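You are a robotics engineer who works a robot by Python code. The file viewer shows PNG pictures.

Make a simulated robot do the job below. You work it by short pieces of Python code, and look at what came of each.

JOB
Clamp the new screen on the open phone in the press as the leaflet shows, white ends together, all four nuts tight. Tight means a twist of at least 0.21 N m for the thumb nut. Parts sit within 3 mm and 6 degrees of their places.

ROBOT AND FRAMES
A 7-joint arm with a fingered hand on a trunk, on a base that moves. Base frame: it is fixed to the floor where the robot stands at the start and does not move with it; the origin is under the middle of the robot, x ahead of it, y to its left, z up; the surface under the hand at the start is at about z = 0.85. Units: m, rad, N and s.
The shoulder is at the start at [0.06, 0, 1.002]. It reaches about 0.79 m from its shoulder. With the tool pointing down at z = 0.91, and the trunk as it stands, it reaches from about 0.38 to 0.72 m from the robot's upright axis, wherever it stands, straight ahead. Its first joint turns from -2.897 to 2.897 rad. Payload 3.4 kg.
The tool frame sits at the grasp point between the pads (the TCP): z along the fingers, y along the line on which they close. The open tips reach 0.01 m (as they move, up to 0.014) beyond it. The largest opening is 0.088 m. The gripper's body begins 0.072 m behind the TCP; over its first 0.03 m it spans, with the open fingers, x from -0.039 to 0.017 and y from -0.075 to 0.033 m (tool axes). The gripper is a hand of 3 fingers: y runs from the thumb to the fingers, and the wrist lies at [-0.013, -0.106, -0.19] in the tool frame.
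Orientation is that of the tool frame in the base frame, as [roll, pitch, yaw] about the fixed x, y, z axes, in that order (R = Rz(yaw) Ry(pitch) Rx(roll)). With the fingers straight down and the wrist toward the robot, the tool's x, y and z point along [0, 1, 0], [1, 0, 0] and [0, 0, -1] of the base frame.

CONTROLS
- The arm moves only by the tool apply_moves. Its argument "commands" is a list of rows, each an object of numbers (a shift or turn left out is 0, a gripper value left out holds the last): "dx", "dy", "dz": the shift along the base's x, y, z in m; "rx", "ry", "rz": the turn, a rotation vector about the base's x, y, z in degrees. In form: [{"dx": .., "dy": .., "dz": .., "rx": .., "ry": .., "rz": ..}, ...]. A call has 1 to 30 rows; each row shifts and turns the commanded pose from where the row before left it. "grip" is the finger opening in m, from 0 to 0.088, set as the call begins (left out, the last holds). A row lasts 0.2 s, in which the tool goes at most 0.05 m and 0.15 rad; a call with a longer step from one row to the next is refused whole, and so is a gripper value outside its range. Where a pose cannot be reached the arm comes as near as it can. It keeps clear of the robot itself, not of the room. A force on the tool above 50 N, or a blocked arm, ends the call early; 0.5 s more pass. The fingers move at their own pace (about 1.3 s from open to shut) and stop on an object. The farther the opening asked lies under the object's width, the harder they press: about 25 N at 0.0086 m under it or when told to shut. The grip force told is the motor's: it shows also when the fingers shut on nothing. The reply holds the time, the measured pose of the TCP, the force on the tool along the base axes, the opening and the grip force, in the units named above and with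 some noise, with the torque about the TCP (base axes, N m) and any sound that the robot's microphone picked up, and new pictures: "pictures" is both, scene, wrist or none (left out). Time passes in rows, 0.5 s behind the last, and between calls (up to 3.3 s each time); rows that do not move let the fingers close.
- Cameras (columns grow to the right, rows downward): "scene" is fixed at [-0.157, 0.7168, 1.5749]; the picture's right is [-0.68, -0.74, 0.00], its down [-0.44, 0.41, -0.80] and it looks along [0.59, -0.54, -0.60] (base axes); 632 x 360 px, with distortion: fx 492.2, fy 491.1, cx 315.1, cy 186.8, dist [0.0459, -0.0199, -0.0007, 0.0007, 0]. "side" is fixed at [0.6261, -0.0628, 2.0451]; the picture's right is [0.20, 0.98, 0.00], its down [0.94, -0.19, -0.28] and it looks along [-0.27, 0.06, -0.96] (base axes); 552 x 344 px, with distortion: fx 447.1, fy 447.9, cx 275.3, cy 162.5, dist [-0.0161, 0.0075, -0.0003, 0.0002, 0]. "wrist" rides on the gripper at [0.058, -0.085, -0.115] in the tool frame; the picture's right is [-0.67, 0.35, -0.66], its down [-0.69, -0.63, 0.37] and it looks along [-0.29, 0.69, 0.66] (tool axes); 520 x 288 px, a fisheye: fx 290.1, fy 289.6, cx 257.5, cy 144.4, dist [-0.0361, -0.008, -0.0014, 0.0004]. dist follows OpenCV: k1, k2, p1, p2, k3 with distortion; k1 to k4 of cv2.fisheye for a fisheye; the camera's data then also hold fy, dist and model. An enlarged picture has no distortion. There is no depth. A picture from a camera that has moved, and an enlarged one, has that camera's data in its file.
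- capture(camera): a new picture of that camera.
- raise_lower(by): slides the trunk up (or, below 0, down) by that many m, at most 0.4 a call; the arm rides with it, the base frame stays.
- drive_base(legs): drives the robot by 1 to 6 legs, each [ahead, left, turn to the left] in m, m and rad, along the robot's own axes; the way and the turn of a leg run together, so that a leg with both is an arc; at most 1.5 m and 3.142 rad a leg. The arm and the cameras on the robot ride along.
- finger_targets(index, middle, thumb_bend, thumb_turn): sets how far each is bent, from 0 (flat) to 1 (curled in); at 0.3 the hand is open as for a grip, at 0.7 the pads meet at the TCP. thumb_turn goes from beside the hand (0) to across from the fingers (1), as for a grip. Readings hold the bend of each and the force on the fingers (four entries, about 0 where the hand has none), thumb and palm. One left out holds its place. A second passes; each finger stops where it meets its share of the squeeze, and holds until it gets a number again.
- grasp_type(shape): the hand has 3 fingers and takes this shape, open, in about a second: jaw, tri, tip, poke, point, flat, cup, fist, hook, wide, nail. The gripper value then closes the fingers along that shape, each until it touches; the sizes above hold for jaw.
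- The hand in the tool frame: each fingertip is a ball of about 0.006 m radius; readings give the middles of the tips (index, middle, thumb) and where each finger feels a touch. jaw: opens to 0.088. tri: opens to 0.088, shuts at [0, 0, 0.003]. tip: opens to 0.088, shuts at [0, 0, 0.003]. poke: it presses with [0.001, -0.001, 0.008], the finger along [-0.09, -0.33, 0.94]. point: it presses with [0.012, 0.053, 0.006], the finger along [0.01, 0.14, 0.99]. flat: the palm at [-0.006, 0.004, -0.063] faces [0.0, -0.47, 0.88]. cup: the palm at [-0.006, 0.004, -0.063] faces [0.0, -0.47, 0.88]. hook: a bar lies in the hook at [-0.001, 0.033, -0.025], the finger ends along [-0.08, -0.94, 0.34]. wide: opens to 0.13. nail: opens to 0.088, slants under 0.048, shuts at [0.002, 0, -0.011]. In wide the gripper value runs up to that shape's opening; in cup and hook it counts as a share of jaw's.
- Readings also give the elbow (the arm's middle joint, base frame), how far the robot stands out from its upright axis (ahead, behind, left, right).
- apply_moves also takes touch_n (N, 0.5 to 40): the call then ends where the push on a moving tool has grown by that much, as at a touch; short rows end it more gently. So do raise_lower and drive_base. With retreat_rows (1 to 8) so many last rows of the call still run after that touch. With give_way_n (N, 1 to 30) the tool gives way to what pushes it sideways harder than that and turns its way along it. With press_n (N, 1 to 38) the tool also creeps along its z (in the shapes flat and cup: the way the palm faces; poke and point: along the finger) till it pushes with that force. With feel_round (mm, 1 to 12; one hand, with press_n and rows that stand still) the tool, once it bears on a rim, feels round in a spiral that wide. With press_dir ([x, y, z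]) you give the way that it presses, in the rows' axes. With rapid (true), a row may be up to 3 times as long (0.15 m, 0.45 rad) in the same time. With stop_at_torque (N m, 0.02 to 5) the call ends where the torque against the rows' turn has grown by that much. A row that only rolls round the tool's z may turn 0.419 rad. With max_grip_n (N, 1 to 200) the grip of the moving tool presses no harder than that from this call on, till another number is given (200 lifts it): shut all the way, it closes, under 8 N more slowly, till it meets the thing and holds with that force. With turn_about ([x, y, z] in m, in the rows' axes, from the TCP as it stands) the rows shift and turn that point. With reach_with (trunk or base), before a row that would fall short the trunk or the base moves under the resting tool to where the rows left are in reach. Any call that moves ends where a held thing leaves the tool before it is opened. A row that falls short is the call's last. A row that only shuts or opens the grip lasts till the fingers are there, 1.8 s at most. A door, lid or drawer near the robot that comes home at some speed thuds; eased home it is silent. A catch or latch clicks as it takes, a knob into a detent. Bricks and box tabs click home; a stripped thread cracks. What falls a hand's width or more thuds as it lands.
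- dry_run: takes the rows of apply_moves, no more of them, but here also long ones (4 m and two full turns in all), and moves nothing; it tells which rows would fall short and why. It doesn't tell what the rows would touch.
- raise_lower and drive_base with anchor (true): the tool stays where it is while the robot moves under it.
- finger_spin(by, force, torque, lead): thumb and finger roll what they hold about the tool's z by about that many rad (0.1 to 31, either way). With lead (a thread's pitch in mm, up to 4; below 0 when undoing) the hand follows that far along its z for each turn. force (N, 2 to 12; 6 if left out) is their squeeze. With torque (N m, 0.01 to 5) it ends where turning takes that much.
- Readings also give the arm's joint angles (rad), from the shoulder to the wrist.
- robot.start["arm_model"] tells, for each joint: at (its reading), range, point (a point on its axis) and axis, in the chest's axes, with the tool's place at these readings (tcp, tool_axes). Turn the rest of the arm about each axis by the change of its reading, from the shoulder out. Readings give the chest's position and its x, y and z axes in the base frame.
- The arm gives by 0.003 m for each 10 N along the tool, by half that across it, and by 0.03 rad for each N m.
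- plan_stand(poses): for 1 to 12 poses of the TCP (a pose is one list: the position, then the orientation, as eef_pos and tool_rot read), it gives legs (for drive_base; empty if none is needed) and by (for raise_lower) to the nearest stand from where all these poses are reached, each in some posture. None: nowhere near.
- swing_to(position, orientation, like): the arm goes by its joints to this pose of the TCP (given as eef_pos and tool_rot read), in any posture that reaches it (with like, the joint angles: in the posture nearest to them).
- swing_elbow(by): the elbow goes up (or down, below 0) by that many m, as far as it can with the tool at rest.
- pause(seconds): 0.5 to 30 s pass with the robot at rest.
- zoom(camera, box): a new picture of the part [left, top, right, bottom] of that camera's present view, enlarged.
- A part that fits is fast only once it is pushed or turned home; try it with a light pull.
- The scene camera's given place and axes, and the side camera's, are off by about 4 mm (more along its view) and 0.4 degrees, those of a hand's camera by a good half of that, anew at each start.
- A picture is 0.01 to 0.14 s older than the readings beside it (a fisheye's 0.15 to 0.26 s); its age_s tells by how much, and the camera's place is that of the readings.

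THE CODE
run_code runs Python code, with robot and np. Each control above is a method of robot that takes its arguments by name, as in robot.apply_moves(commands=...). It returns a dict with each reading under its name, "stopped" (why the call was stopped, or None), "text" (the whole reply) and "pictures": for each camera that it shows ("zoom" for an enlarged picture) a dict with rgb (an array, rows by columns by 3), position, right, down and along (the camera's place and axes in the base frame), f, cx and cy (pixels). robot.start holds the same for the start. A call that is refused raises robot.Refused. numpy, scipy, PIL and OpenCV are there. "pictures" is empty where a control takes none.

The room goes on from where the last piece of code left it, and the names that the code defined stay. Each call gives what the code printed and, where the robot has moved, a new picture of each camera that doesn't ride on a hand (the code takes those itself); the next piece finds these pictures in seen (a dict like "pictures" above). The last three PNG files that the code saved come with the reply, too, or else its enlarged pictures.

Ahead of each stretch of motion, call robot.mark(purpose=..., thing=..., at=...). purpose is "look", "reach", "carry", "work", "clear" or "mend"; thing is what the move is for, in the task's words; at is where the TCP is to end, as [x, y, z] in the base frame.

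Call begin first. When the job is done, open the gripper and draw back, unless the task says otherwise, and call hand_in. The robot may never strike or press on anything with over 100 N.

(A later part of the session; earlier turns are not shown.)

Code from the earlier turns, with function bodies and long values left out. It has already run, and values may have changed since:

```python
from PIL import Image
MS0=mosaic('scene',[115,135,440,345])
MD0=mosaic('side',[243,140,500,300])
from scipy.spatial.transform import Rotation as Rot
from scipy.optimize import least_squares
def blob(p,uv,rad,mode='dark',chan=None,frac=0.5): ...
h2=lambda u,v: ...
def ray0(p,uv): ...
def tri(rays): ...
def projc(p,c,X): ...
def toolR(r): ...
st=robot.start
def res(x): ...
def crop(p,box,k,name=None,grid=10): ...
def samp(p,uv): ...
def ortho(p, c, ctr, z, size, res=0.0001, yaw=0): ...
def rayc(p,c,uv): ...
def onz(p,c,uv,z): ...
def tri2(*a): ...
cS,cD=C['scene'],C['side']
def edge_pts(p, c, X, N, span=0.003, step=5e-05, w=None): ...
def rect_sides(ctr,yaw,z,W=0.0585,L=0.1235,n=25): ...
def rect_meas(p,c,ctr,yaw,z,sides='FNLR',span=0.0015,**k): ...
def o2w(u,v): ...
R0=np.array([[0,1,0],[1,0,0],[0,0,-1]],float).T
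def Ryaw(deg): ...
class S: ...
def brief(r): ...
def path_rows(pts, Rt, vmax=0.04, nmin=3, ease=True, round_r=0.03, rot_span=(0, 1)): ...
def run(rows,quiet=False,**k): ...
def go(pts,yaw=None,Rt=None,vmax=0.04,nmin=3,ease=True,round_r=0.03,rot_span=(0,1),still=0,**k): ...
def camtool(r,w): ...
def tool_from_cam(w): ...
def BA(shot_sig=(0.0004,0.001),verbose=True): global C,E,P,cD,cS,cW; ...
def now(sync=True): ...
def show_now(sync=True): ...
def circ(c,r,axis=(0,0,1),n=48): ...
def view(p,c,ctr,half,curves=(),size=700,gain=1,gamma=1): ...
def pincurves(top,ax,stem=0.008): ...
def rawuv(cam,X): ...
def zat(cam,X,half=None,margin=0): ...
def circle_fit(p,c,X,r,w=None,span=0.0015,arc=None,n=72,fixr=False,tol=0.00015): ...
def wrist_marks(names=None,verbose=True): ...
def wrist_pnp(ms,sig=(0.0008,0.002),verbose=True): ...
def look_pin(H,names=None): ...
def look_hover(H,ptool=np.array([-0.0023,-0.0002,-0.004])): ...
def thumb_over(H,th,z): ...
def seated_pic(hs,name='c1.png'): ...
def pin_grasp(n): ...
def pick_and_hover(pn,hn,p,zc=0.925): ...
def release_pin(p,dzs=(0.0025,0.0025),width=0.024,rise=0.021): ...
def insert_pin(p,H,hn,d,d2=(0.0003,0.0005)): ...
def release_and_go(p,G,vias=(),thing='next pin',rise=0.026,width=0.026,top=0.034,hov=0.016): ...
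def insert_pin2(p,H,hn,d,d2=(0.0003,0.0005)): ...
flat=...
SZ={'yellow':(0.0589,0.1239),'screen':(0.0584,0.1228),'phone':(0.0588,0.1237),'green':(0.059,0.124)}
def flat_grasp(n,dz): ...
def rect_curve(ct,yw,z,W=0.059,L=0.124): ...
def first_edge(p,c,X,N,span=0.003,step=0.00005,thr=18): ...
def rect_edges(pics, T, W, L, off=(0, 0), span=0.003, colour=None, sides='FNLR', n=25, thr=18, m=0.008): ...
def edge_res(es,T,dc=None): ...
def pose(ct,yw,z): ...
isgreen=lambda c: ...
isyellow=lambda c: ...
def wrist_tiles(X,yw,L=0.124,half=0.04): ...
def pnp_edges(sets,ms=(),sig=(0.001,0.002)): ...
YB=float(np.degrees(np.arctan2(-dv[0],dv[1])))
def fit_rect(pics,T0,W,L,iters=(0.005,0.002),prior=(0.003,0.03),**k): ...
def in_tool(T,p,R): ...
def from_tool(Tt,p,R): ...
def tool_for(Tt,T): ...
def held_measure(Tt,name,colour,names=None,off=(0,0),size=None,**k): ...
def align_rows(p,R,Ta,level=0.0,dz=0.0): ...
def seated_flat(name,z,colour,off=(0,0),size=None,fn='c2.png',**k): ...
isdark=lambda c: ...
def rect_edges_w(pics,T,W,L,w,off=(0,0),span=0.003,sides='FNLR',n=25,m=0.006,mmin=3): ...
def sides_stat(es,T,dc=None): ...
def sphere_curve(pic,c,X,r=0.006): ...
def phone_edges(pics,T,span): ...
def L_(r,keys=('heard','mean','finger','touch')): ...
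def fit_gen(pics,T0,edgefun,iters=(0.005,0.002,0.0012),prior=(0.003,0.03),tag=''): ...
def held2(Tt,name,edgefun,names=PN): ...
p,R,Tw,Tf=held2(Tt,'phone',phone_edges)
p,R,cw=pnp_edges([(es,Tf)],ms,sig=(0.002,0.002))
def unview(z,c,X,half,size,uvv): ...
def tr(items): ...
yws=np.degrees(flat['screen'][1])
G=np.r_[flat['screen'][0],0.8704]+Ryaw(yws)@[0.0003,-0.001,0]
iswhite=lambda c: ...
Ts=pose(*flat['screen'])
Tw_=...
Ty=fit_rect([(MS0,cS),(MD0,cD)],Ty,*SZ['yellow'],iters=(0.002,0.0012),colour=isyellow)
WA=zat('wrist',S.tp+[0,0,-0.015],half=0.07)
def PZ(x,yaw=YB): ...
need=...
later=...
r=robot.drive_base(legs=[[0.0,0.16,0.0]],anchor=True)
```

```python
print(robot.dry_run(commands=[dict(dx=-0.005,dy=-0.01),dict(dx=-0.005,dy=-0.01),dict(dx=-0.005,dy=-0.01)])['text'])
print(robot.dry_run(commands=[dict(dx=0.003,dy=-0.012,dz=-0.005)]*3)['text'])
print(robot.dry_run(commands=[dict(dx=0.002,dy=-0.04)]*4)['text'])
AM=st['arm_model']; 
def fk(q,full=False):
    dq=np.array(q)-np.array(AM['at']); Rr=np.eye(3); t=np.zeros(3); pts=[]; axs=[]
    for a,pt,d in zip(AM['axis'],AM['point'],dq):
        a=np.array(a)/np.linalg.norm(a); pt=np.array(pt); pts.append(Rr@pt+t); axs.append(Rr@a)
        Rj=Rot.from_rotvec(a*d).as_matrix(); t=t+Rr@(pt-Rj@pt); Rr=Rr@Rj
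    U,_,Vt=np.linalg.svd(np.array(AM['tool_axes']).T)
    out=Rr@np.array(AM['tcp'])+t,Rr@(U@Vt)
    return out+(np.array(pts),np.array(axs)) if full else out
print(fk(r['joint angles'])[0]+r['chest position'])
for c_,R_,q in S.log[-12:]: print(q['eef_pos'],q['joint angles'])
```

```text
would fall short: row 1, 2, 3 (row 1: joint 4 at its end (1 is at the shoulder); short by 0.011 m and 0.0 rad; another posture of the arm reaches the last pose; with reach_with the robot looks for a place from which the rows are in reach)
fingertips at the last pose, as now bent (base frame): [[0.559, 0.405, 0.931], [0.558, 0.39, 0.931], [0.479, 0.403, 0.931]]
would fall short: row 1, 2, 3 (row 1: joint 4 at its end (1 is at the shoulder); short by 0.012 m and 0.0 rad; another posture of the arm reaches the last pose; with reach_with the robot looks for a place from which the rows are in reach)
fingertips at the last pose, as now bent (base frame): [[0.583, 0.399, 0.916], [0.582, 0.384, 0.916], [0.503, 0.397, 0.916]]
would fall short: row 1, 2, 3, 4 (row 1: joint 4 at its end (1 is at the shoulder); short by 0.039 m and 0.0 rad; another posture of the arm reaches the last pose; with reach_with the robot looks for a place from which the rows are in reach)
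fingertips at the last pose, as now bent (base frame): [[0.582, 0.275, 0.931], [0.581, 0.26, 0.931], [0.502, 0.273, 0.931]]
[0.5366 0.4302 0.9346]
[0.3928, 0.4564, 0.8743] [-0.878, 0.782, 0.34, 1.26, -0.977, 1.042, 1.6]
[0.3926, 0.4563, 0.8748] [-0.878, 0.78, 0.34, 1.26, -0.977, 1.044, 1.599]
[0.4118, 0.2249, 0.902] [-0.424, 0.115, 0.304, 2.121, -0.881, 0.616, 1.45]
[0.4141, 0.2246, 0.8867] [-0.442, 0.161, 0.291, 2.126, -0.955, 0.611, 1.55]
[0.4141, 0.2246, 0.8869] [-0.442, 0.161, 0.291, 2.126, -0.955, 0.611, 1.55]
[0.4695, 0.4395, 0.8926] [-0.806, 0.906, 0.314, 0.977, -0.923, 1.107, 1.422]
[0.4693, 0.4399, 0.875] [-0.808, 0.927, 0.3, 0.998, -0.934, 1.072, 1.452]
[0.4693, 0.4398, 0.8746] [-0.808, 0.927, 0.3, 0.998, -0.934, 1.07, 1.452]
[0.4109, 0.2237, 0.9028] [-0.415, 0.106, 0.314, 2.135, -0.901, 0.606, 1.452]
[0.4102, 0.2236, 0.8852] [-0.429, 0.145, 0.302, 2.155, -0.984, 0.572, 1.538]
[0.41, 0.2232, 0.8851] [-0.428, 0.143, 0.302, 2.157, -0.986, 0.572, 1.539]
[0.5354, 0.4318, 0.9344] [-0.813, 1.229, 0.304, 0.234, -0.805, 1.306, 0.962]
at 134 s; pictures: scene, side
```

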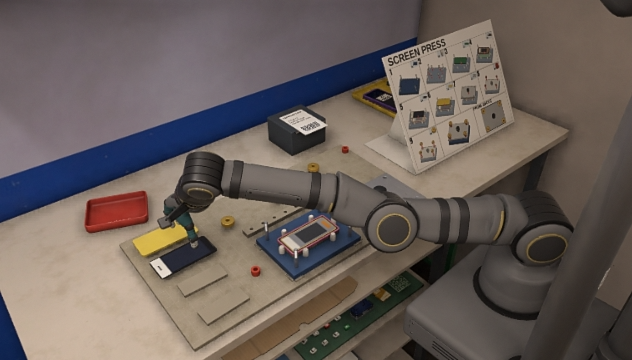

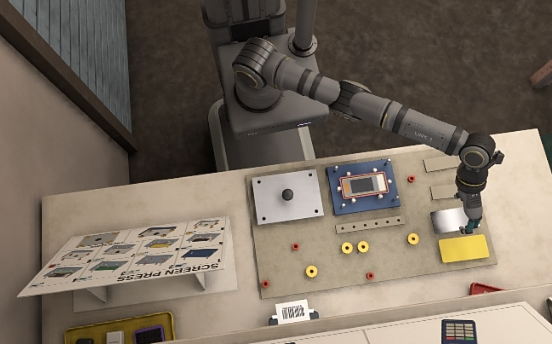

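```python
RANGE=np.array(AM['range'])
def ik(pos,Rt,chest,q0,q3=None,w=0.01):
    q0=np.array(q0,float)
    def f(q):
        p_,R_=fk(q); return np.r_[(p_+chest-pos)*100,Rot.from_matrix(R_@Rt.T).as_rotvec()*30,w*(q-q0),[0 if q3 is None else 3*(q[2]-q3)]]
    s=least_squares(f,np.clip(q0,RANGE[:,0]+1e-3,RANGE[:,1]-1e-3),bounds=(RANGE[:,0],RANGE[:,1])); return s.x,np.linalg.norm(s.fun[:6])/100
chest=np.array(r['chest position']); qn=np.array(r['joint angles'])
Tm=np.array([0.535,0.412,0.932])
q1,e=ik(Tm,Ryaw(yws),chest,[-0.8,1.0,0.3,0.8,-0.85,1.2,1.3],q3=0.32); print(q1,e)
for t in np.linspace(0,1,9):
    p_,R_=fk(qn+(q1-qn)*t); print(round(t,2),p_+chest,Rot.from_matrix(R_@R0.T).as_rotvec(degrees=True).round(1))
```

```text
[-0.7002  0.96    0.32    0.7485 -0.8405  1.1262  1.124 ] 1.431839563038964e-08
0.0 [0.5366 0.4302 0.9346] [ 0.1  0.2 -2.4]
0.12 [0.5381 0.4329 0.9365] [ 0.1 -0.1 -2.1]
0.25 [0.539  0.4342 0.9378] [ 0.2 -0.2 -1.9]
0.38 [0.5395 0.4341 0.9384] [ 0.2 -0.4 -1.7]
0.5 [0.5396 0.4325 0.9384] [ 0.2 -0.4 -1.6]
0.62 [0.5391 0.4296 0.9378] [ 0.1 -0.4 -1.7]
0.75 [0.5382 0.4251 0.9365] [ 0.1 -0.4 -1.8]
0.88 [0.5369 0.4193 0.9345] [ 0.1 -0.2 -2.1]
1.0 [0.535 0.412 0.932] [ 0.  -0.  -2.4]
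at 134 s; pictures: none, as the robot has not moved
```

```python
robot.mark(purpose='mend',thing='bend the overstretched elbow',at=Tm.tolist())
ps=PZ(Tm,yws)
r=robot.swing_to(position=ps[:3],orientation=ps[3:],like=[float(v) for v in q1]); print(r['text'])
if r['joint angles'][3]>0.5:
    robot.mark(purpose='reach',thing='new screen',at=G.tolist())
    r=robot.drive_base(legs=[[0.0,0.155,0.0]],anchor=True)
    print(r['text']); S.last=r
    show_now(True)
```

```text
time_s: 135.8
eef_pos: [0.536, 0.4118, 0.9332]
tool_rot: [3.134, -0.003, 1.53]
wrist_force: [-0.3, 0.1, -0.1]
wrist_torque: [-0.03, 0.01, 0.0]
grip_width: 0.0653
grasp_force: 0.0
shape: jaw
bend: [0.4, 0.4, 0.4, 0.99]
finger forces: [0.0, 0.0, 0.1, 0.0, 0.0, 0.0]
fingertips: [[0.0055, 0.0392, 0.003], [-0.01, 0.0393, 0.0034], [0.0001, -0.04, 0.0029]]
joint angles: [-0.679, 0.962, 0.367, 0.759, -0.888, 1.122, 1.141]
elbow: [0.232, 0.1578, 1.1256]
trunk travel left (down, up): [-0.473, 0.117]
robot x, y, heading: [0.0005, 0.0041, 0.001]
stands out: [0.597, 0.245, 0.491, 0.239]
chest position: [0.0011, 0.0038, 1.0013]
chest axes: [[1.0, 0.0001, 0.0001], [-0.0001, 1.0, -0.0012], [-0.0001, 0.0012, 1.0]]
time_s: 139.3
eef_pos: [0.5346, 0.4143, 0.9326]
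tool_rot: [3.134, -0.003, 1.53]
wrist_force: [-0.2, 0.4, 0.2]
wrist_torque: [0.0, 0.0, -0.01]
grip_width: 0.0653
grasp_force: 0.0
shape: jaw
bend: [0.4, 0.4, 0.4, 0.99]
finger forces: [0.0, 0.0, 0.0, 0.1, 0.1, 0.1]
fingertips: [[0.0055, 0.0392, 0.003], [-0.01, 0.0393, 0.0034], [0.0001, -0.04, 0.0029]]
joint angles: [-0.375, 0.464, 0.274, 1.541, -0.766, 0.735, 1.105]
elbow: [0.1915, 0.2214, 1.2145]
trunk travel left (down, up): [-0.472, 0.118]
robot x, y, heading: [0.0018, 0.1595, 0.002]
stands out: [0.596, 0.245, 0.337, 0.26]
chest position: [-0.0014, 0.1611, 0.9977]
chest axes: [[1.0, 0.0001, 0.0002], [-0.0001, 1.0, -0.0016], [-0.0002, 0.0016, 1.0]]
tool [0.5352 0.4132 0.9317] err mm [ -6.99 -25.51  43.26] rot [ 0.06 -0.42 -2.58]
at 139 s; pictures: scene, side
```

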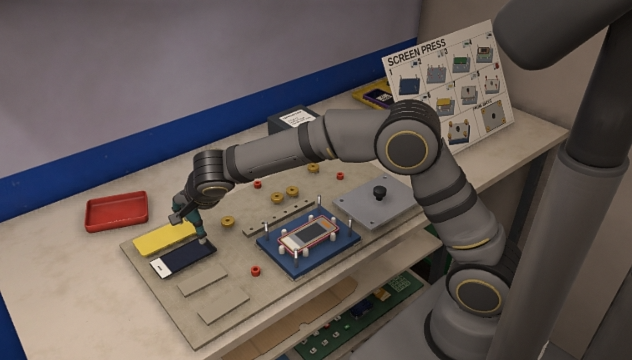

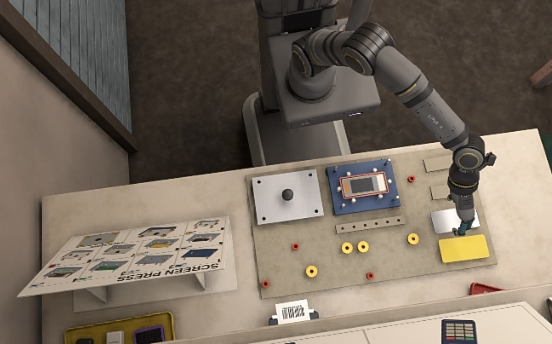

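```python
SZ['screen']=(0.0586,0.1238)
Ts=pose(flat['screen'][0],np.radians(-2.5),0.8708); Ts=(Ts[0],Ts[1]+Ts[0]@[0,0.00125,0]); flat['screen']=[Ts[1][:2],np.radians(-2.5),0.8708]; yws=-2.5
def screen_edges(pics,T,span):
    out=rect_edges(pics,T,0.0548,0.0204,off=(0,0.0498),span=min(span,0.0045),colour=iswhite,m=0.003,n=15)
    for pc in pics:
        side=pc[0]['position'][2]>2
        if not side: out+=rect_edges([pc],T,*SZ['screen'],span=min(span,0.0018),sides='FR',colour=lambda c:c.max(1)<75,thr=25)
    return out
T=fit_gen([(MS0,cS),(MD0,cD)],Ts,screen_edges,iters=(0.002,0.0012)); sides_stat(screen_edges([(MS0,cS)],Ts,0.002),Ts)
G=np.r_[Ts[1][:2],0.8704]+Ryaw(yws)@[0.0,-0.001,0]
r=go([G+[0,0,0.04],G+[0,0,0.014]],yaw=yws,vmax=0.025,round_r=0.02,still=1)
show_now(False)
Ty=pose(*flat['yellow'])
tiles=wrist_tiles(Ts[1],np.radians(yws))+wrist_tiles(Ty[1],np.radians(yws))[:1]
c_=cW
for span in(0.005,0.002,0.0012):
    es=[(e[0],cW)+e[2:] for e in screen_edges([(z,c_) for z in tiles],Ts,span)]
    ey=[(e[0],cW)+e[2:] for e in rect_edges([(z,c_) for z in tiles],Ty,*SZ['yellow'],span=span,colour=isyellow)]
    p,R,c_=pnp_edges([(es,Ts),(ey,Ty)],sig=(0.002,0.002))
cw=c_; sides_stat(es,Ts,cw-cW); sides_stat(ey,Ty,cw-cW)
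WA=zat('wrist',S.tp+[0,0,-0.015],half=0.07)
Image.fromarray(view(WA,cw,S.tp+[0,0,-0.015],0.07,[(rect_curve(*flat[n],*SZ[n]),(255,0,0)) for n in ['screen','yellow']],size=900,gain=1.2)).save('c1.png')
tipsW=p+np.array([[0.005,0.038,0.0015],[-0.0095,0.038,0.0015],[0,-0.0405,0.0012]])@R.T
print((tipsW-Ts[1])@Ts[0],(tipsW-Ty[1])@Ty[0])
```

```text
fit [0.5432 0.4396 0.8708] rpy [ 0.12  0.22 -2.49] {'F': (51, 55), 'N': (29, 30), 'L': (30, 30), 'R': (55, 55)}
{'F': ([-0.2, -0.18, -0.04], 36), 'N': ([-0.15, -0.1, -0.1], 15), 'L': ([-0.15, -0.1, -0.05], 15), 'R': ([-0.1, -0.03, 0.1], 40)}
t 140.6 pos [0.5416, 0.4402, 0.8843] cmd [0.5423 0.4397 0.8844] rot [ 0.12  0.15 -2.34] F [0.2, 0.4, 0.1] T [0.02, 0.02, -0.01] w 0.0653 gf 0.1 stop None
tool [0.5411 0.4399 0.8847] err mm [-1.11  0.24  0.28] rot [ 0.29  0.15 -2.43]
pnp tool [0.5428 0.439  0.8854] vs kin mm [ 1.66 -0.9   0.74] rot [ 0.36 -0.04 -2.23] med 0.2 n 180
pnp tool [0.5424 0.4392 0.8862] vs kin mm [ 1.27 -0.78  1.48] rot [ 0.21  0.19 -2.3 ] med 0.17 n 214
pnp tool [0.5424 0.4392 0.8862] vs kin mm [ 1.24 -0.76  1.53] rot [ 0.22  0.2  -2.31] med 0.17 n 219
{'F': ([-0.04, 0.05, 0.17], 74), 'N': ([0.09, 0.09, 0.1], 15), 'L': ([0.01, 0.02, 0.02], 15), 'R': ([-0.01, -0.01, -0.0], 38)}
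{'F': ([-0.03, 0.01, 0.06], 14), 'N': ([0.0, 0.09, 0.13], 31), 'L': ([-0.05, 0.0, 0.0], 26), 'R': ([nan, nan, nan], 0)}
[[ 0.0371  0.0046  0.0138]
 [ 0.0372 -0.0099  0.0137]
 [-0.0413 -0.0006  0.0144]] [[-0.0399  0.0027  0.0112]
 [-0.0393 -0.0118  0.0111]
 [-0.1181 -0.0052  0.0118]]
at 141 s; pictures: scene, side, c1.png
```

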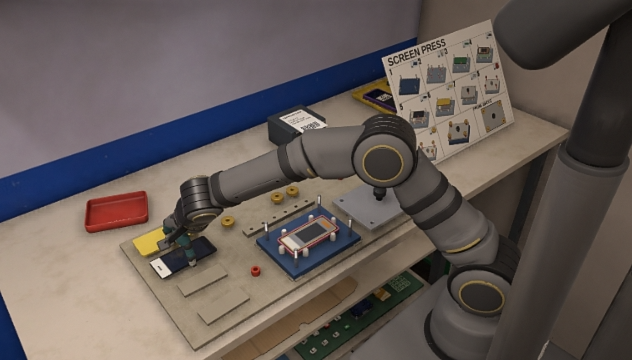

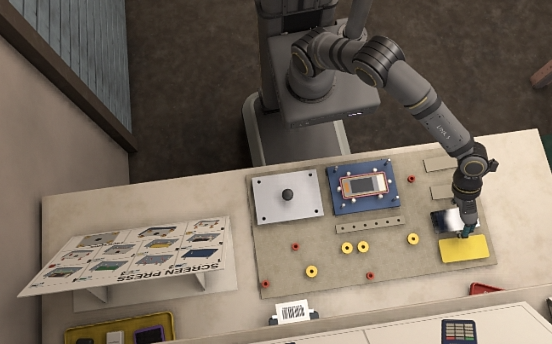

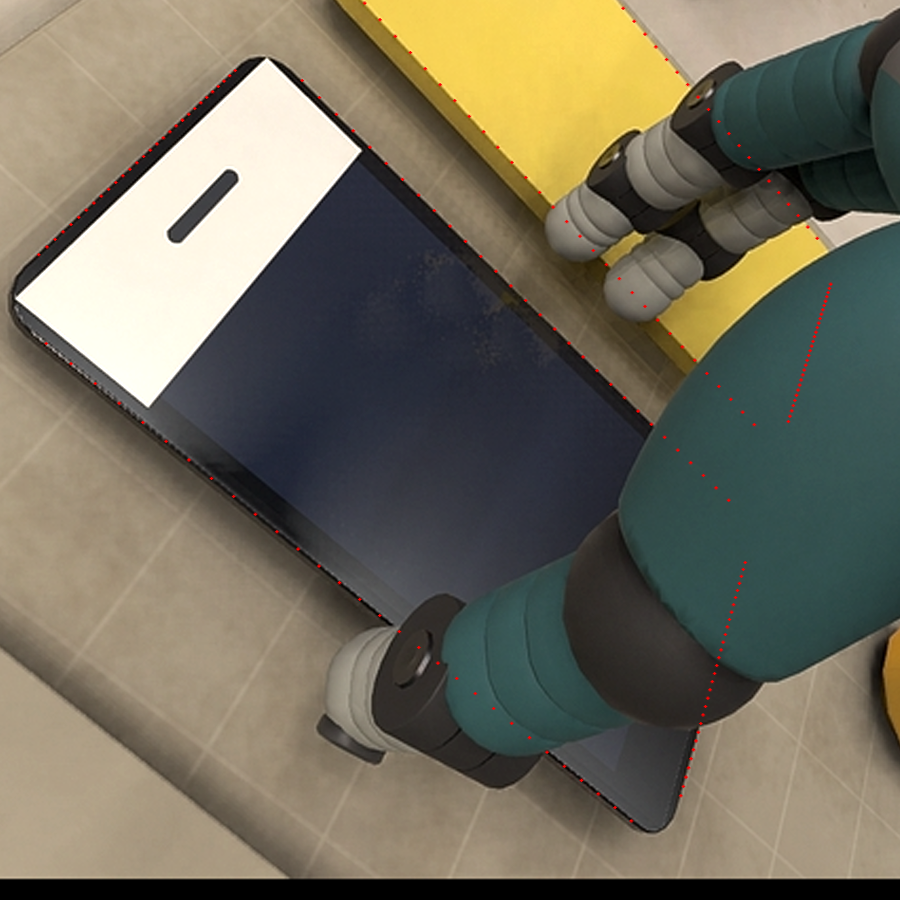

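```python
S.p=p.copy(); S.R=R.copy()
r=go([p[0]-0.0006,p[1]+0.0005,0.8705],nmin=5,touch_n=2.5); L_(r)
def pnp_screen(withscreen=True):
    show_now(False)
    tiles=wrist_tiles(Ts[1],np.radians(yws))+wrist_tiles(Ty[1],np.radians(yws))[:1]
    c_=cW
    for span in(0.005,0.002,0.0012):
        es=[(e[0],cW)+e[2:] for e in screen_edges([(z,c_) for z in tiles],Ts,span)]
        ey=[(e[0],cW)+e[2:] for e in rect_edges([(z,c_) for z in tiles],Ty,*SZ['yellow'],span=span,colour=isyellow)]
        p,R,c_=pnp_edges([(es,Ts),(ey,Ty)],sig=(0.002,0.002))
    return p,R,c_
p,R,cw=pnp_screen()
nom=np.array([[0.005,0.038,0.0015],[-0.0095,0.038,0.0015],[0,-0.0405,0.0012]]); tipsW=p+nom@R.T
print((tipsW-Ts[1])@Ts[0])
ims=[]
for X in(tipsW[:2].mean(0),tipsW[2]):
    ims.append(np.hstack([view(z,c,X,0.018,[(sphere_curve(z,c,Y),(255,0,0)) for Y in tipsW],size=600,gain=1.4) for z,c in[(zat(cam,X),c) for cam,c in(('wrist',cw),('scene',cS),('side',cD))]]))
Image.fromarray(np.vstack(ims)).save('c1.png')
```

```text
t 141.9 pos [0.5412, 0.4395, 0.8699] cmd [0.5418 0.4397 0.8705] rot [ 0.23  0.03 -2.34] F [-0.6, -0.4, 1.3] T [-0.03, -0.02, -0.02] w 0.0651 gf 0.1 stop None
['finger forces: [0.1, 1.5, 0.0, 0.1, 0.1, 0.1]', 'fingertips: [[0.0055, 0.0392, 0.003], [-0.01, 0.0393, 0.0034], [0.0001, -0.04, 0.0029]]', 'touch: [-, [-0.0079, 0.0401, 0.0083], -]']
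tool [0.5428 0.4411 0.8701] err mm [ 1.01  1.44 -0.4 ] rot [ 0.22  0.05 -2.49]
pnp tool [0.542  0.4395 0.8696] vs kin mm [-0.78 -1.61 -0.46] rot [ 0.32  0.16 -2.2 ] med 0.16 n 210
pnp tool [0.5418 0.4395 0.8699] vs kin mm [-0.98 -1.58 -0.22] rot [ 0.3   0.24 -2.23] med 0.22 n 218
pnp tool [0.5418 0.4395 0.8699] vs kin mm [-1.   -1.58 -0.18] rot [ 0.32  0.26 -2.24] med 0.17 n 221
[[ 0.0365  0.005  -0.0025]
 [ 0.0366 -0.0095 -0.0026]
 [-0.042  -0.0004 -0.0019]]
at 142 s; pictures: scene, side, c1.png
```

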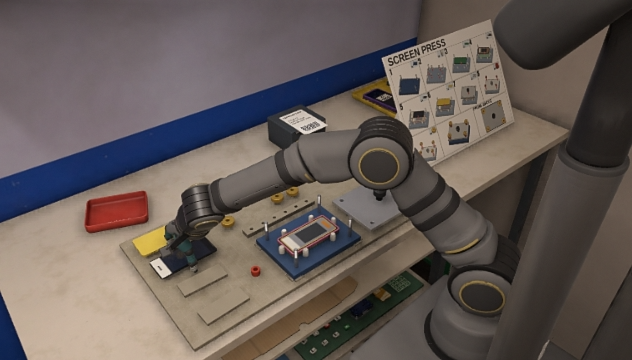

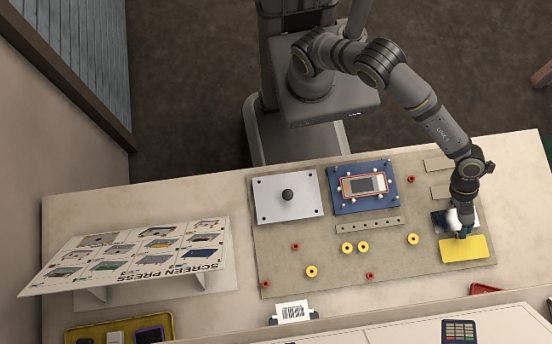

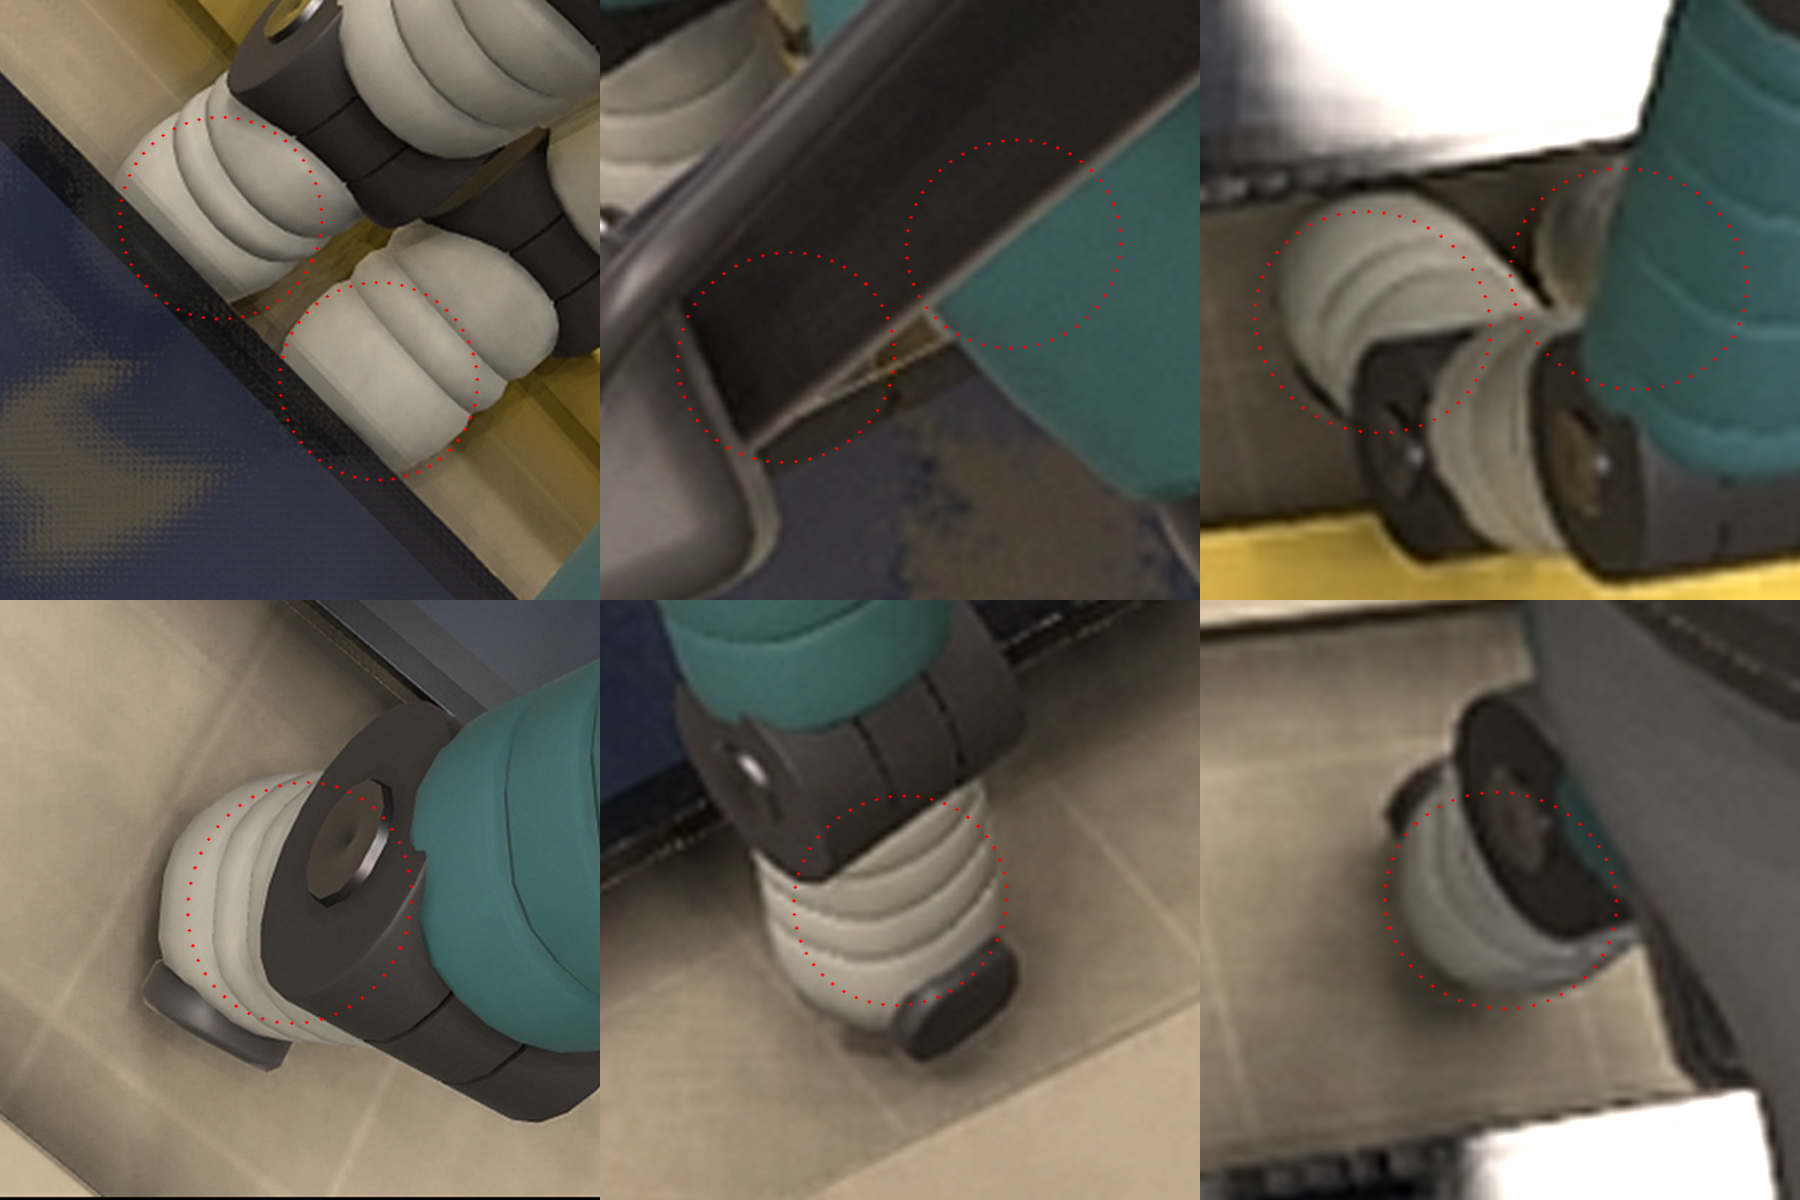

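```python
TP=[(zat(cam,X),c,X) for X in(tipsW[:2].mean(0),tipsW[2]) for cam,c in(('wrist',cw),('scene',cS),('side',cD))]
def tr(items):
    X,e=tri2(*[(TP[i][0],TP[i][1],unview(*TP[i],0.018,600,uv)) for i,uv in items]); return X,(R.T@(X-p)*1000).round(1),e
print('thumb',tr([(3,(283,310)),(4,(279,318)),(5,(325,270))]))
print('middle',tr([(0,(382,378)),(2,(185,300))]))
print('index',tr([(0,(218,205)),(2,(440,250))]))
# mat and pedestal heights from corners seen in both fixed cameras
PS=zat('scene',np.array([0.43,0.45,0.865])); PD=zat('side',np.array([0.43,0.45,0.865]))
Image.fromarray(np.hstack([ortho(PS,cS,(0.395,0.43),0.862,(0.09,0.09)),ortho(PD,cD,(0.395,0.43),0.862,(0.09,0.09))])).save('c1.png')
```

```text
thumb (array([0.5001, 0.4427, 0.8698]), array([  1.5, -41.8,   0.3]), [0.36, 0.42, 0.1])
middle (array([0.5785, 0.4291, 0.8694]), array([-9. , 37.1,  0.2]), [0.03, 0.03])
index (array([0.5789, 0.444 , 0.8695]), array([ 5.9, 36.9,  0.2]), [0.39, 0.39])
at 142 s; pictures: c1.png
```

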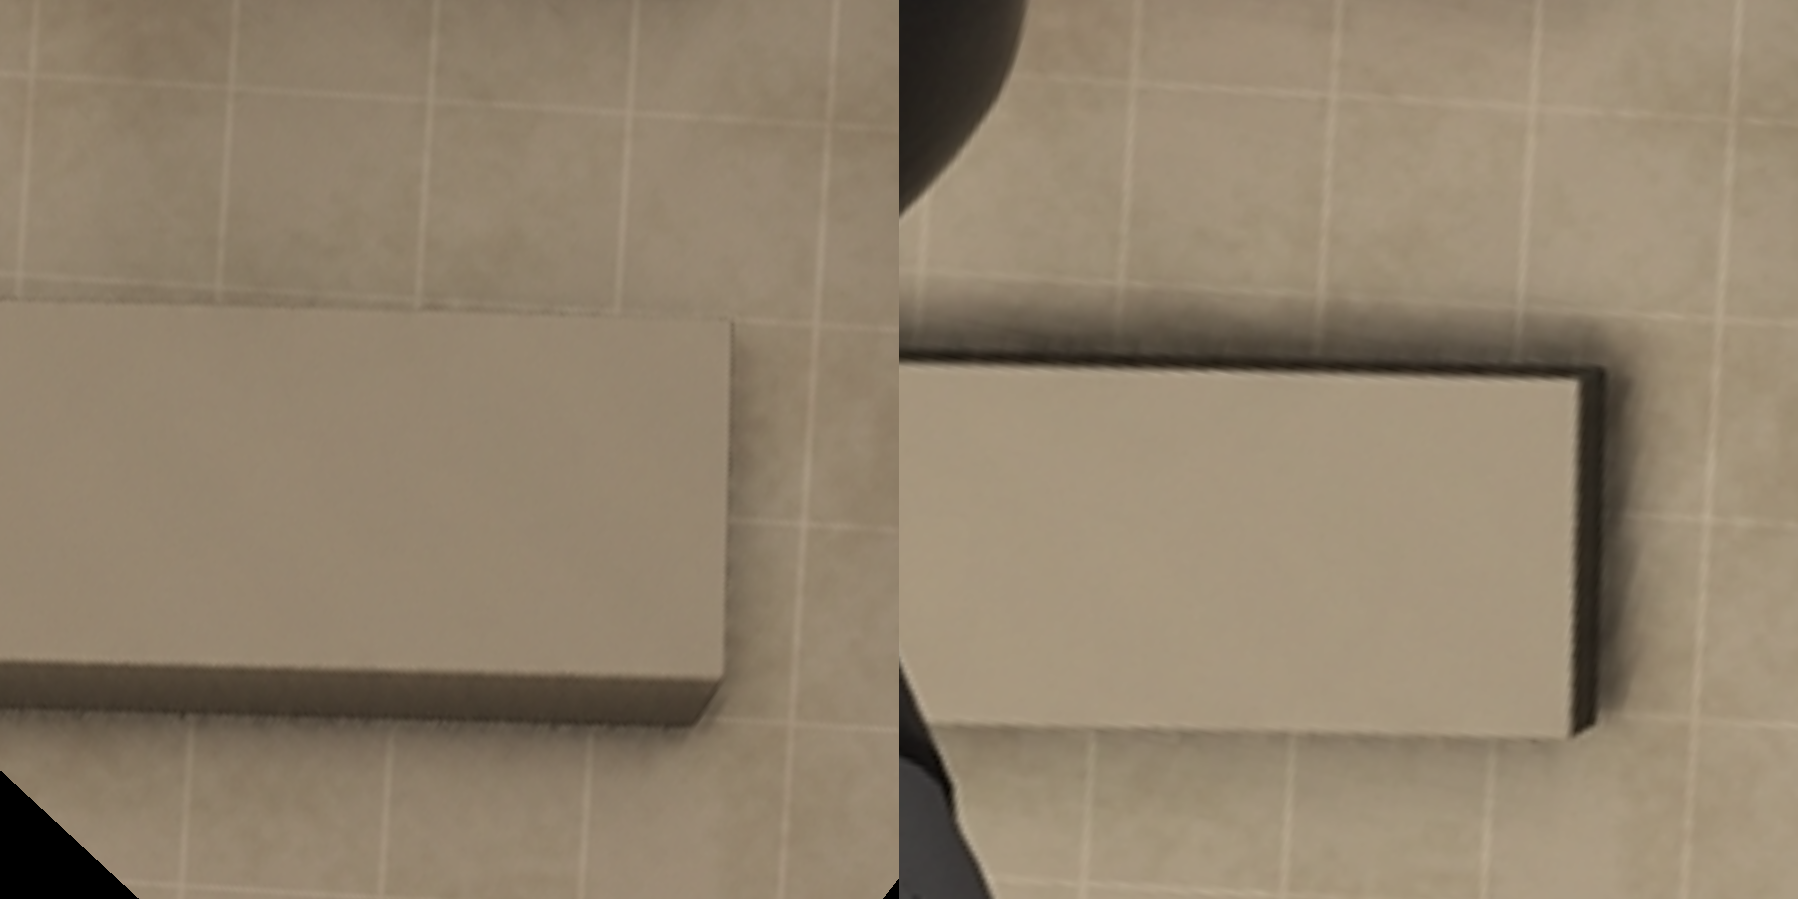

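```python
S.p=p.copy(); S.R=R.copy()
r=run([dict(dz=0.0003)],grip=0.04,max_grip_n=6); L_(r)
show_now(False)
T=fit_gen([(z,cW) for z in wrist_tiles(Ts[1],np.radians(yws))],Ts,screen_edges)
Tt=in_tool(T,S.tp,S.tR); print(Tt[1],Rot.from_matrix(R0@Tt[0]).as_euler('xyz',degrees=True))
WA=zat('wrist',S.tp,half=0.07)
cv=[(np.vstack([v[0] for v in rect_sides((0,0),0,0,*SZ['screen'],n=30).values()])@T[0].T+T[1],(255,0,0))]
Image.fromarray(np.hstack([view(WA,cW,S.tp,0.07,cv,size=800),view(zat('scene',T[1]),cS,T[1]-[0.02,0,0],0.03,size=800,gain=1.3)])).save('c1.png')
```

```text
t 143.2 pos [0.5415, 0.4399, 0.8699] cmd [0.5418 0.4395 0.8702] rot [ 0.29  0.09 -2.34] F [1.1, -0.2, 1.1] T [-0.01, -0.03, 0.04] w 0.048 gf 6.2 stop None
['finger forces: [6.0, 1.3, 0.0, 0.0, 5.3, 0.2]', 'fingertips: [[0.0049, 0.0305, 0.0033], [-0.0092, 0.0297, 0.0034], [0.0006, -0.0314, 0.0028]]', 'touch: [[0.0056, 0.0311, -0.0095], [-0.0079, 0.0262, 0.0063], [0.0, -0.0271, 0.001]]']
tool [0.5431 0.4415 0.87  ] err mm [ 1.26  1.98 -0.2 ] rot [ 0.25  0.08 -2.46]
 fit [0.5431 0.4415 0.8781] rpy [  3.   -12.57   0.9 ] {'F': (33, 34), 'N': (15, 15), 'L': (15, 15), 'R': (46, 46)}
[ 0.0001  0.     -0.0081] [  2.7341 -12.6421   3.4143]
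at 143 s; pictures: scene, side, c1.png
```

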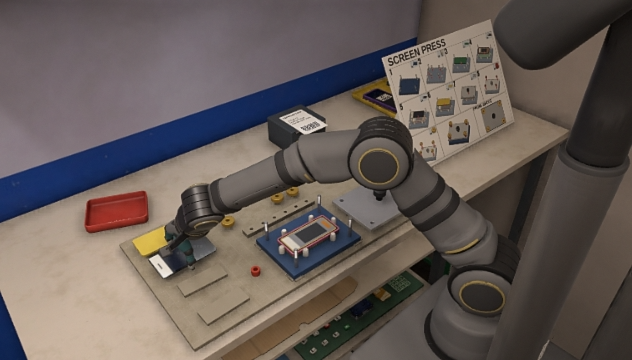

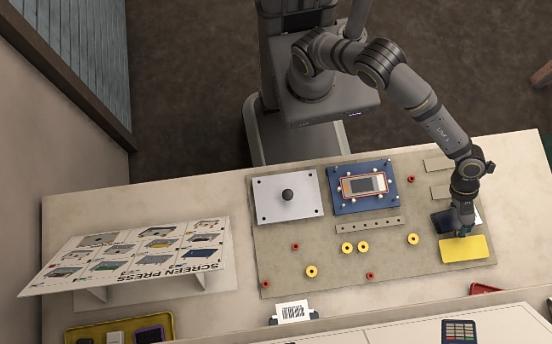

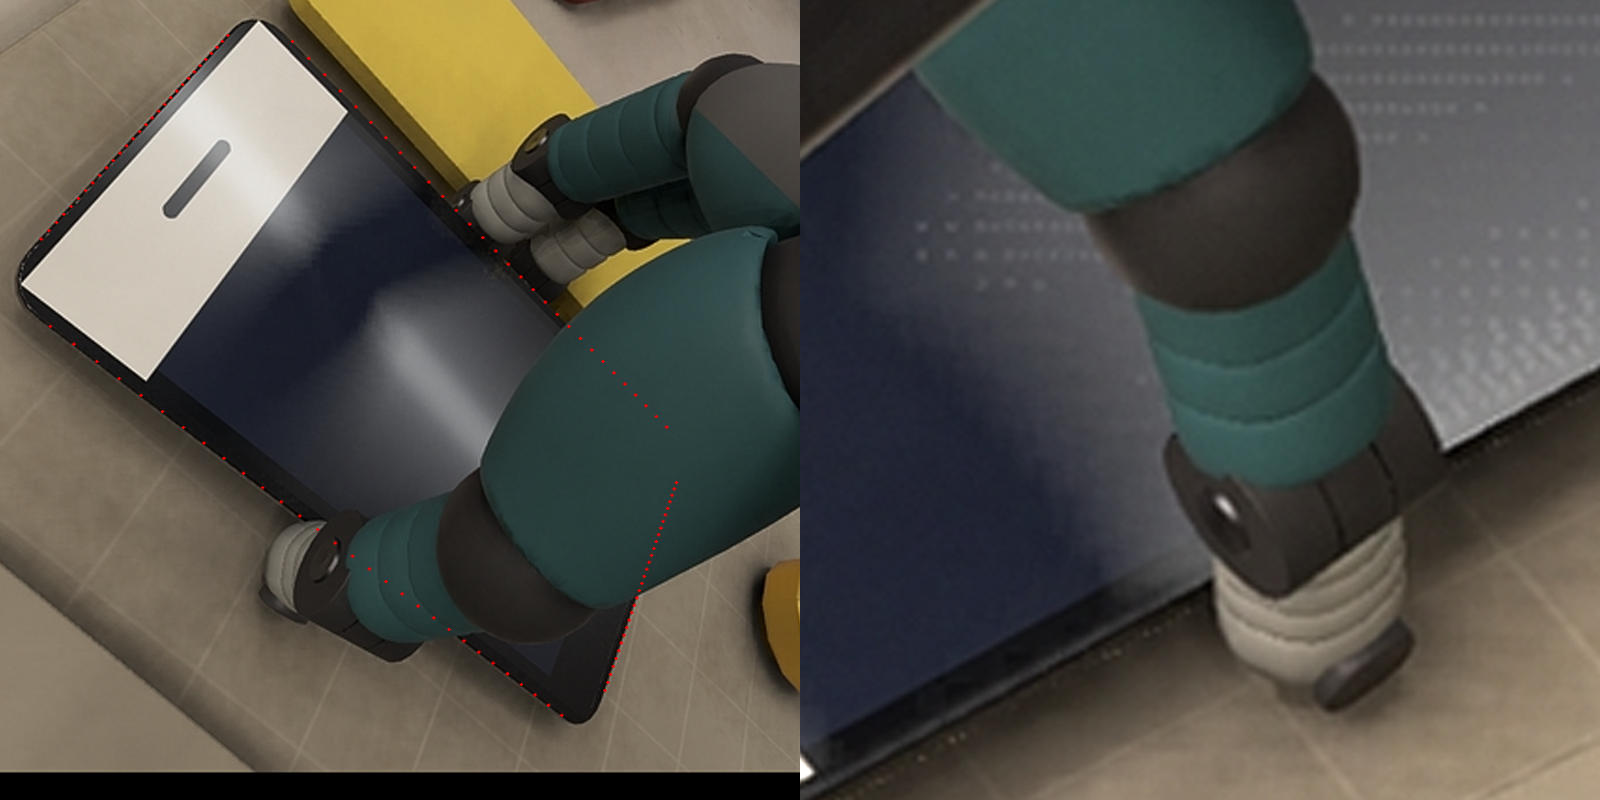

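```python
robot.mark(purpose='mend',thing='new screen, gripped too low',at=[0.5418,0.4395,0.8717])
r=run([dict(dz=0.0),dict(dz=0.0),dict(dz=0.0014,ry=-0.5,rx=-0.25)],grip=0.066); L_(r)
ft=[(zat('side',Ts[1]),cD)]+[(zat('scene',Ts[1]+Ts[0]@[0,s,0]),cS) for s in(0.03,-0.03)]
Ts2=fit_gen(ft,Ts,screen_edges,iters=(0.0045,0.002,0.0012))
show_now(False)
tiles=wrist_tiles(Ts[1],np.radians(yws))
Tk=fit_gen([(z,cW) for z in tiles],Ts2,screen_edges); Tt=in_tool(Tk,S.tp,S.tR); print('screen in tool',Tt[1],Rot.from_matrix(R0@Tt[0]).as_euler('xyz',degrees=True))
WA=zat('wrist',S.tp,half=0.07)
cvf=lambda T:[(np.vstack([v[0] for v in rect_sides((0,0),0,0,*SZ['screen'],n=30).values()])@T[0].T+T[1],(255,0,0))]
Image.fromarray(np.hstack([view(WA,cW,S.tp,0.07,cvf(Tk),size=800),view(ft[0][0],cD,Ts2[1],0.08,cvf(Ts2),size=800)])).save('c1.png')
```

```text
t 145.2 pos [0.5427, 0.4397, 0.8708] cmd [0.5418 0.4395 0.8716] rot [-0.29 -0.37 -2.28] F [-0.1, 0.6, -0.2] T [0.0, -0.03, -0.05] w 0.0661 gf 0.1 stop None
['finger forces: [0.1, 0.1, 0.0, 0.0, 0.0, 0.0]', 'fingertips: [[0.005, 0.0394, 0.003], [-0.0085, 0.0404, 0.0037], [0.0, -0.0404, 0.0023]]']
 fit [0.5407 0.4398 0.8709] rpy [ 0.29 -1.02 -0.15] {'F': (14, 16), 'N': (30, 30), 'L': (39, 41), 'R': (78, 79)}
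tool [0.5415 0.4406 0.8699] err mm [-0.32  1.1  -1.74] rot [-0.08 -0.33 -2.46]
 fit [0.5393 0.4413 0.8715] rpy [ 0.17 -0.1  -0.7 ] {'F': (45, 45), 'N': (15, 15), 'L': (15, 15), 'R': (43, 46)}
screen in tool [ 0.0006 -0.0022 -0.0016] [0.2581 0.2355 1.7556]
at 145 s; pictures: scene, side, c1.png
```

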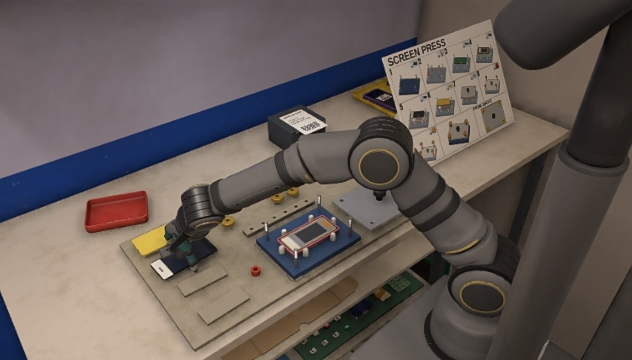

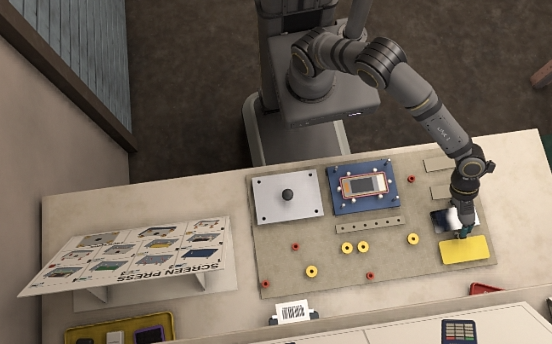

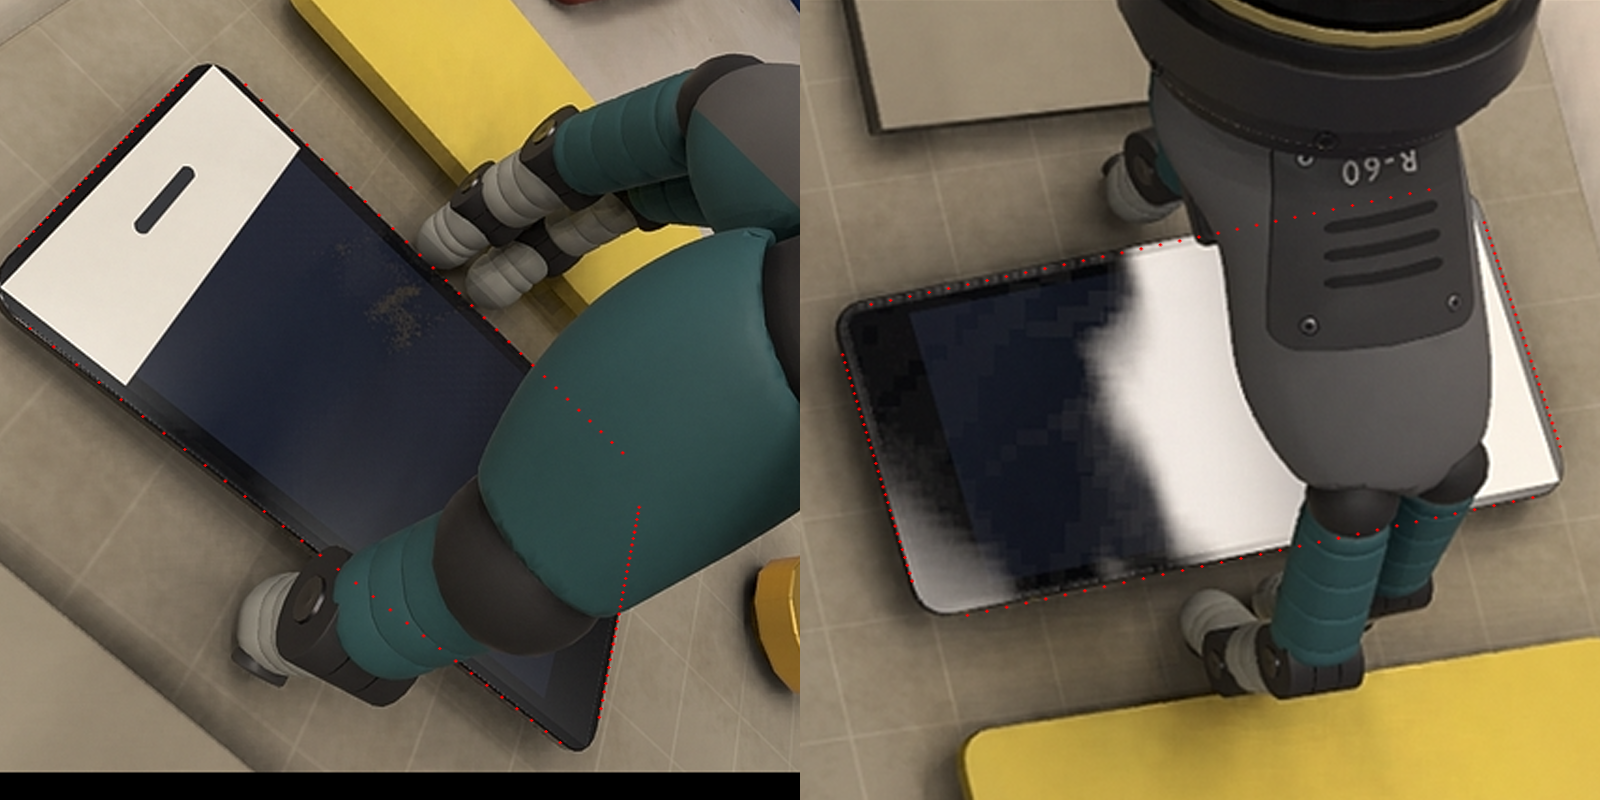

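```python
fy=[(zat('side',Ty[1]),cD)]+[(zat('scene',Ty[1]+Ty[0]@[0,s,0]),cS) for s in(0.03,-0.03)]
Ty2=fit_rect(fy,Ty,*SZ['yellow'],iters=(0.0045,0.002,0.0012),colour=isyellow)
Ty=pose(Ty2[1],np.arctan2(Ty2[0][1,0],Ty2[0][0,0]),0.8735)
# screen flat on its stand: x, y, yaw from the fixed cameras
def fit_flat(pics,T0,edgefun,iters=(0.002,0.0012)):
    T=T0
    for span in iters:
        es=edgefun(pics,T,span); mk=lambda x:pose(x[:2],x[2],T0[1][2])
        s=least_squares(lambda x:edge_res(es,mk(x))/0.0002,np.r_[T[1][:2],np.arctan2(T[0][1,0],T[0][0,0])],x_scale=0.001,loss='cauchy'); T=mk(s.x)
    print('flat',T[1],np.degrees(s.x[2])); sides_stat(es,T); return T
Ts=fit_flat(ft,pose(Ts2[1],np.radians(-0.5),0.8708),screen_edges)
p,R,cw=pnp_screen()
nom=np.array([[0.005,0.038,0.0015],[-0.0095,0.038,0.0015],[0,-0.0405,0.0012]]); tipsW=p+nom@R.T
print((tipsW-Ts[1])@Ts[0])
TP=[(zat(cam,X),c,X) for X in(tipsW[:2].mean(0),tipsW[2]) for cam,c in(('wrist',cw),('scene',cS),('side',cD))]
ims=[view(z,c,X,0.018,[(sphere_curve(z,c,Y),(255,0,0)) for Y in tipsW],size=600,gain=1.4) for z,c,X in TP]
Image.fromarray(np.vstack([np.hstack(ims[:3]),np.hstack(ims[3:])])).save('c1.png')
```

```text
rect [0.623  0.437  0.8734] rpy [ 0.05 -0.01 -3.14] {'F': (59, 59), 'N': (38, 39), 'L': (75, 75), 'R': (25, 25)}
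flat [0.5401 0.4398 0.8708] -0.6506424027274293
{'F': ([-0.16, -0.08, 0.14], 58), 'N': ([-0.14, -0.12, 0.01], 30), 'L': ([-0.1, -0.1, 0.0], 41), 'R': ([-0.1, -0.05, 0.1], 80)}
tool [0.5415 0.4406 0.8699] err mm [-0.32  1.1  -1.74] rot [-0.08 -0.33 -2.46]
pnp tool [0.5421 0.4392 0.8694] vs kin mm [ 0.59 -1.44 -0.44] rot [-0.06 -0.31 -2.33] med 0.26 n 217
pnp tool [0.5421 0.4392 0.8694] vs kin mm [ 0.6  -1.44 -0.44] rot [-0.08 -0.32 -2.34] med 0.2 n 213
pnp tool [0.5421 0.4392 0.8694] vs kin mm [ 0.63 -1.44 -0.45] rot [-0.08 -0.32 -2.33] med 0.2 n 217
[[ 0.0402  0.0033 -0.0027]
 [ 0.0397 -0.0112 -0.0027]
 [-0.0385  0.0006 -0.0028]]
at 145 s; pictures: c1.png
```

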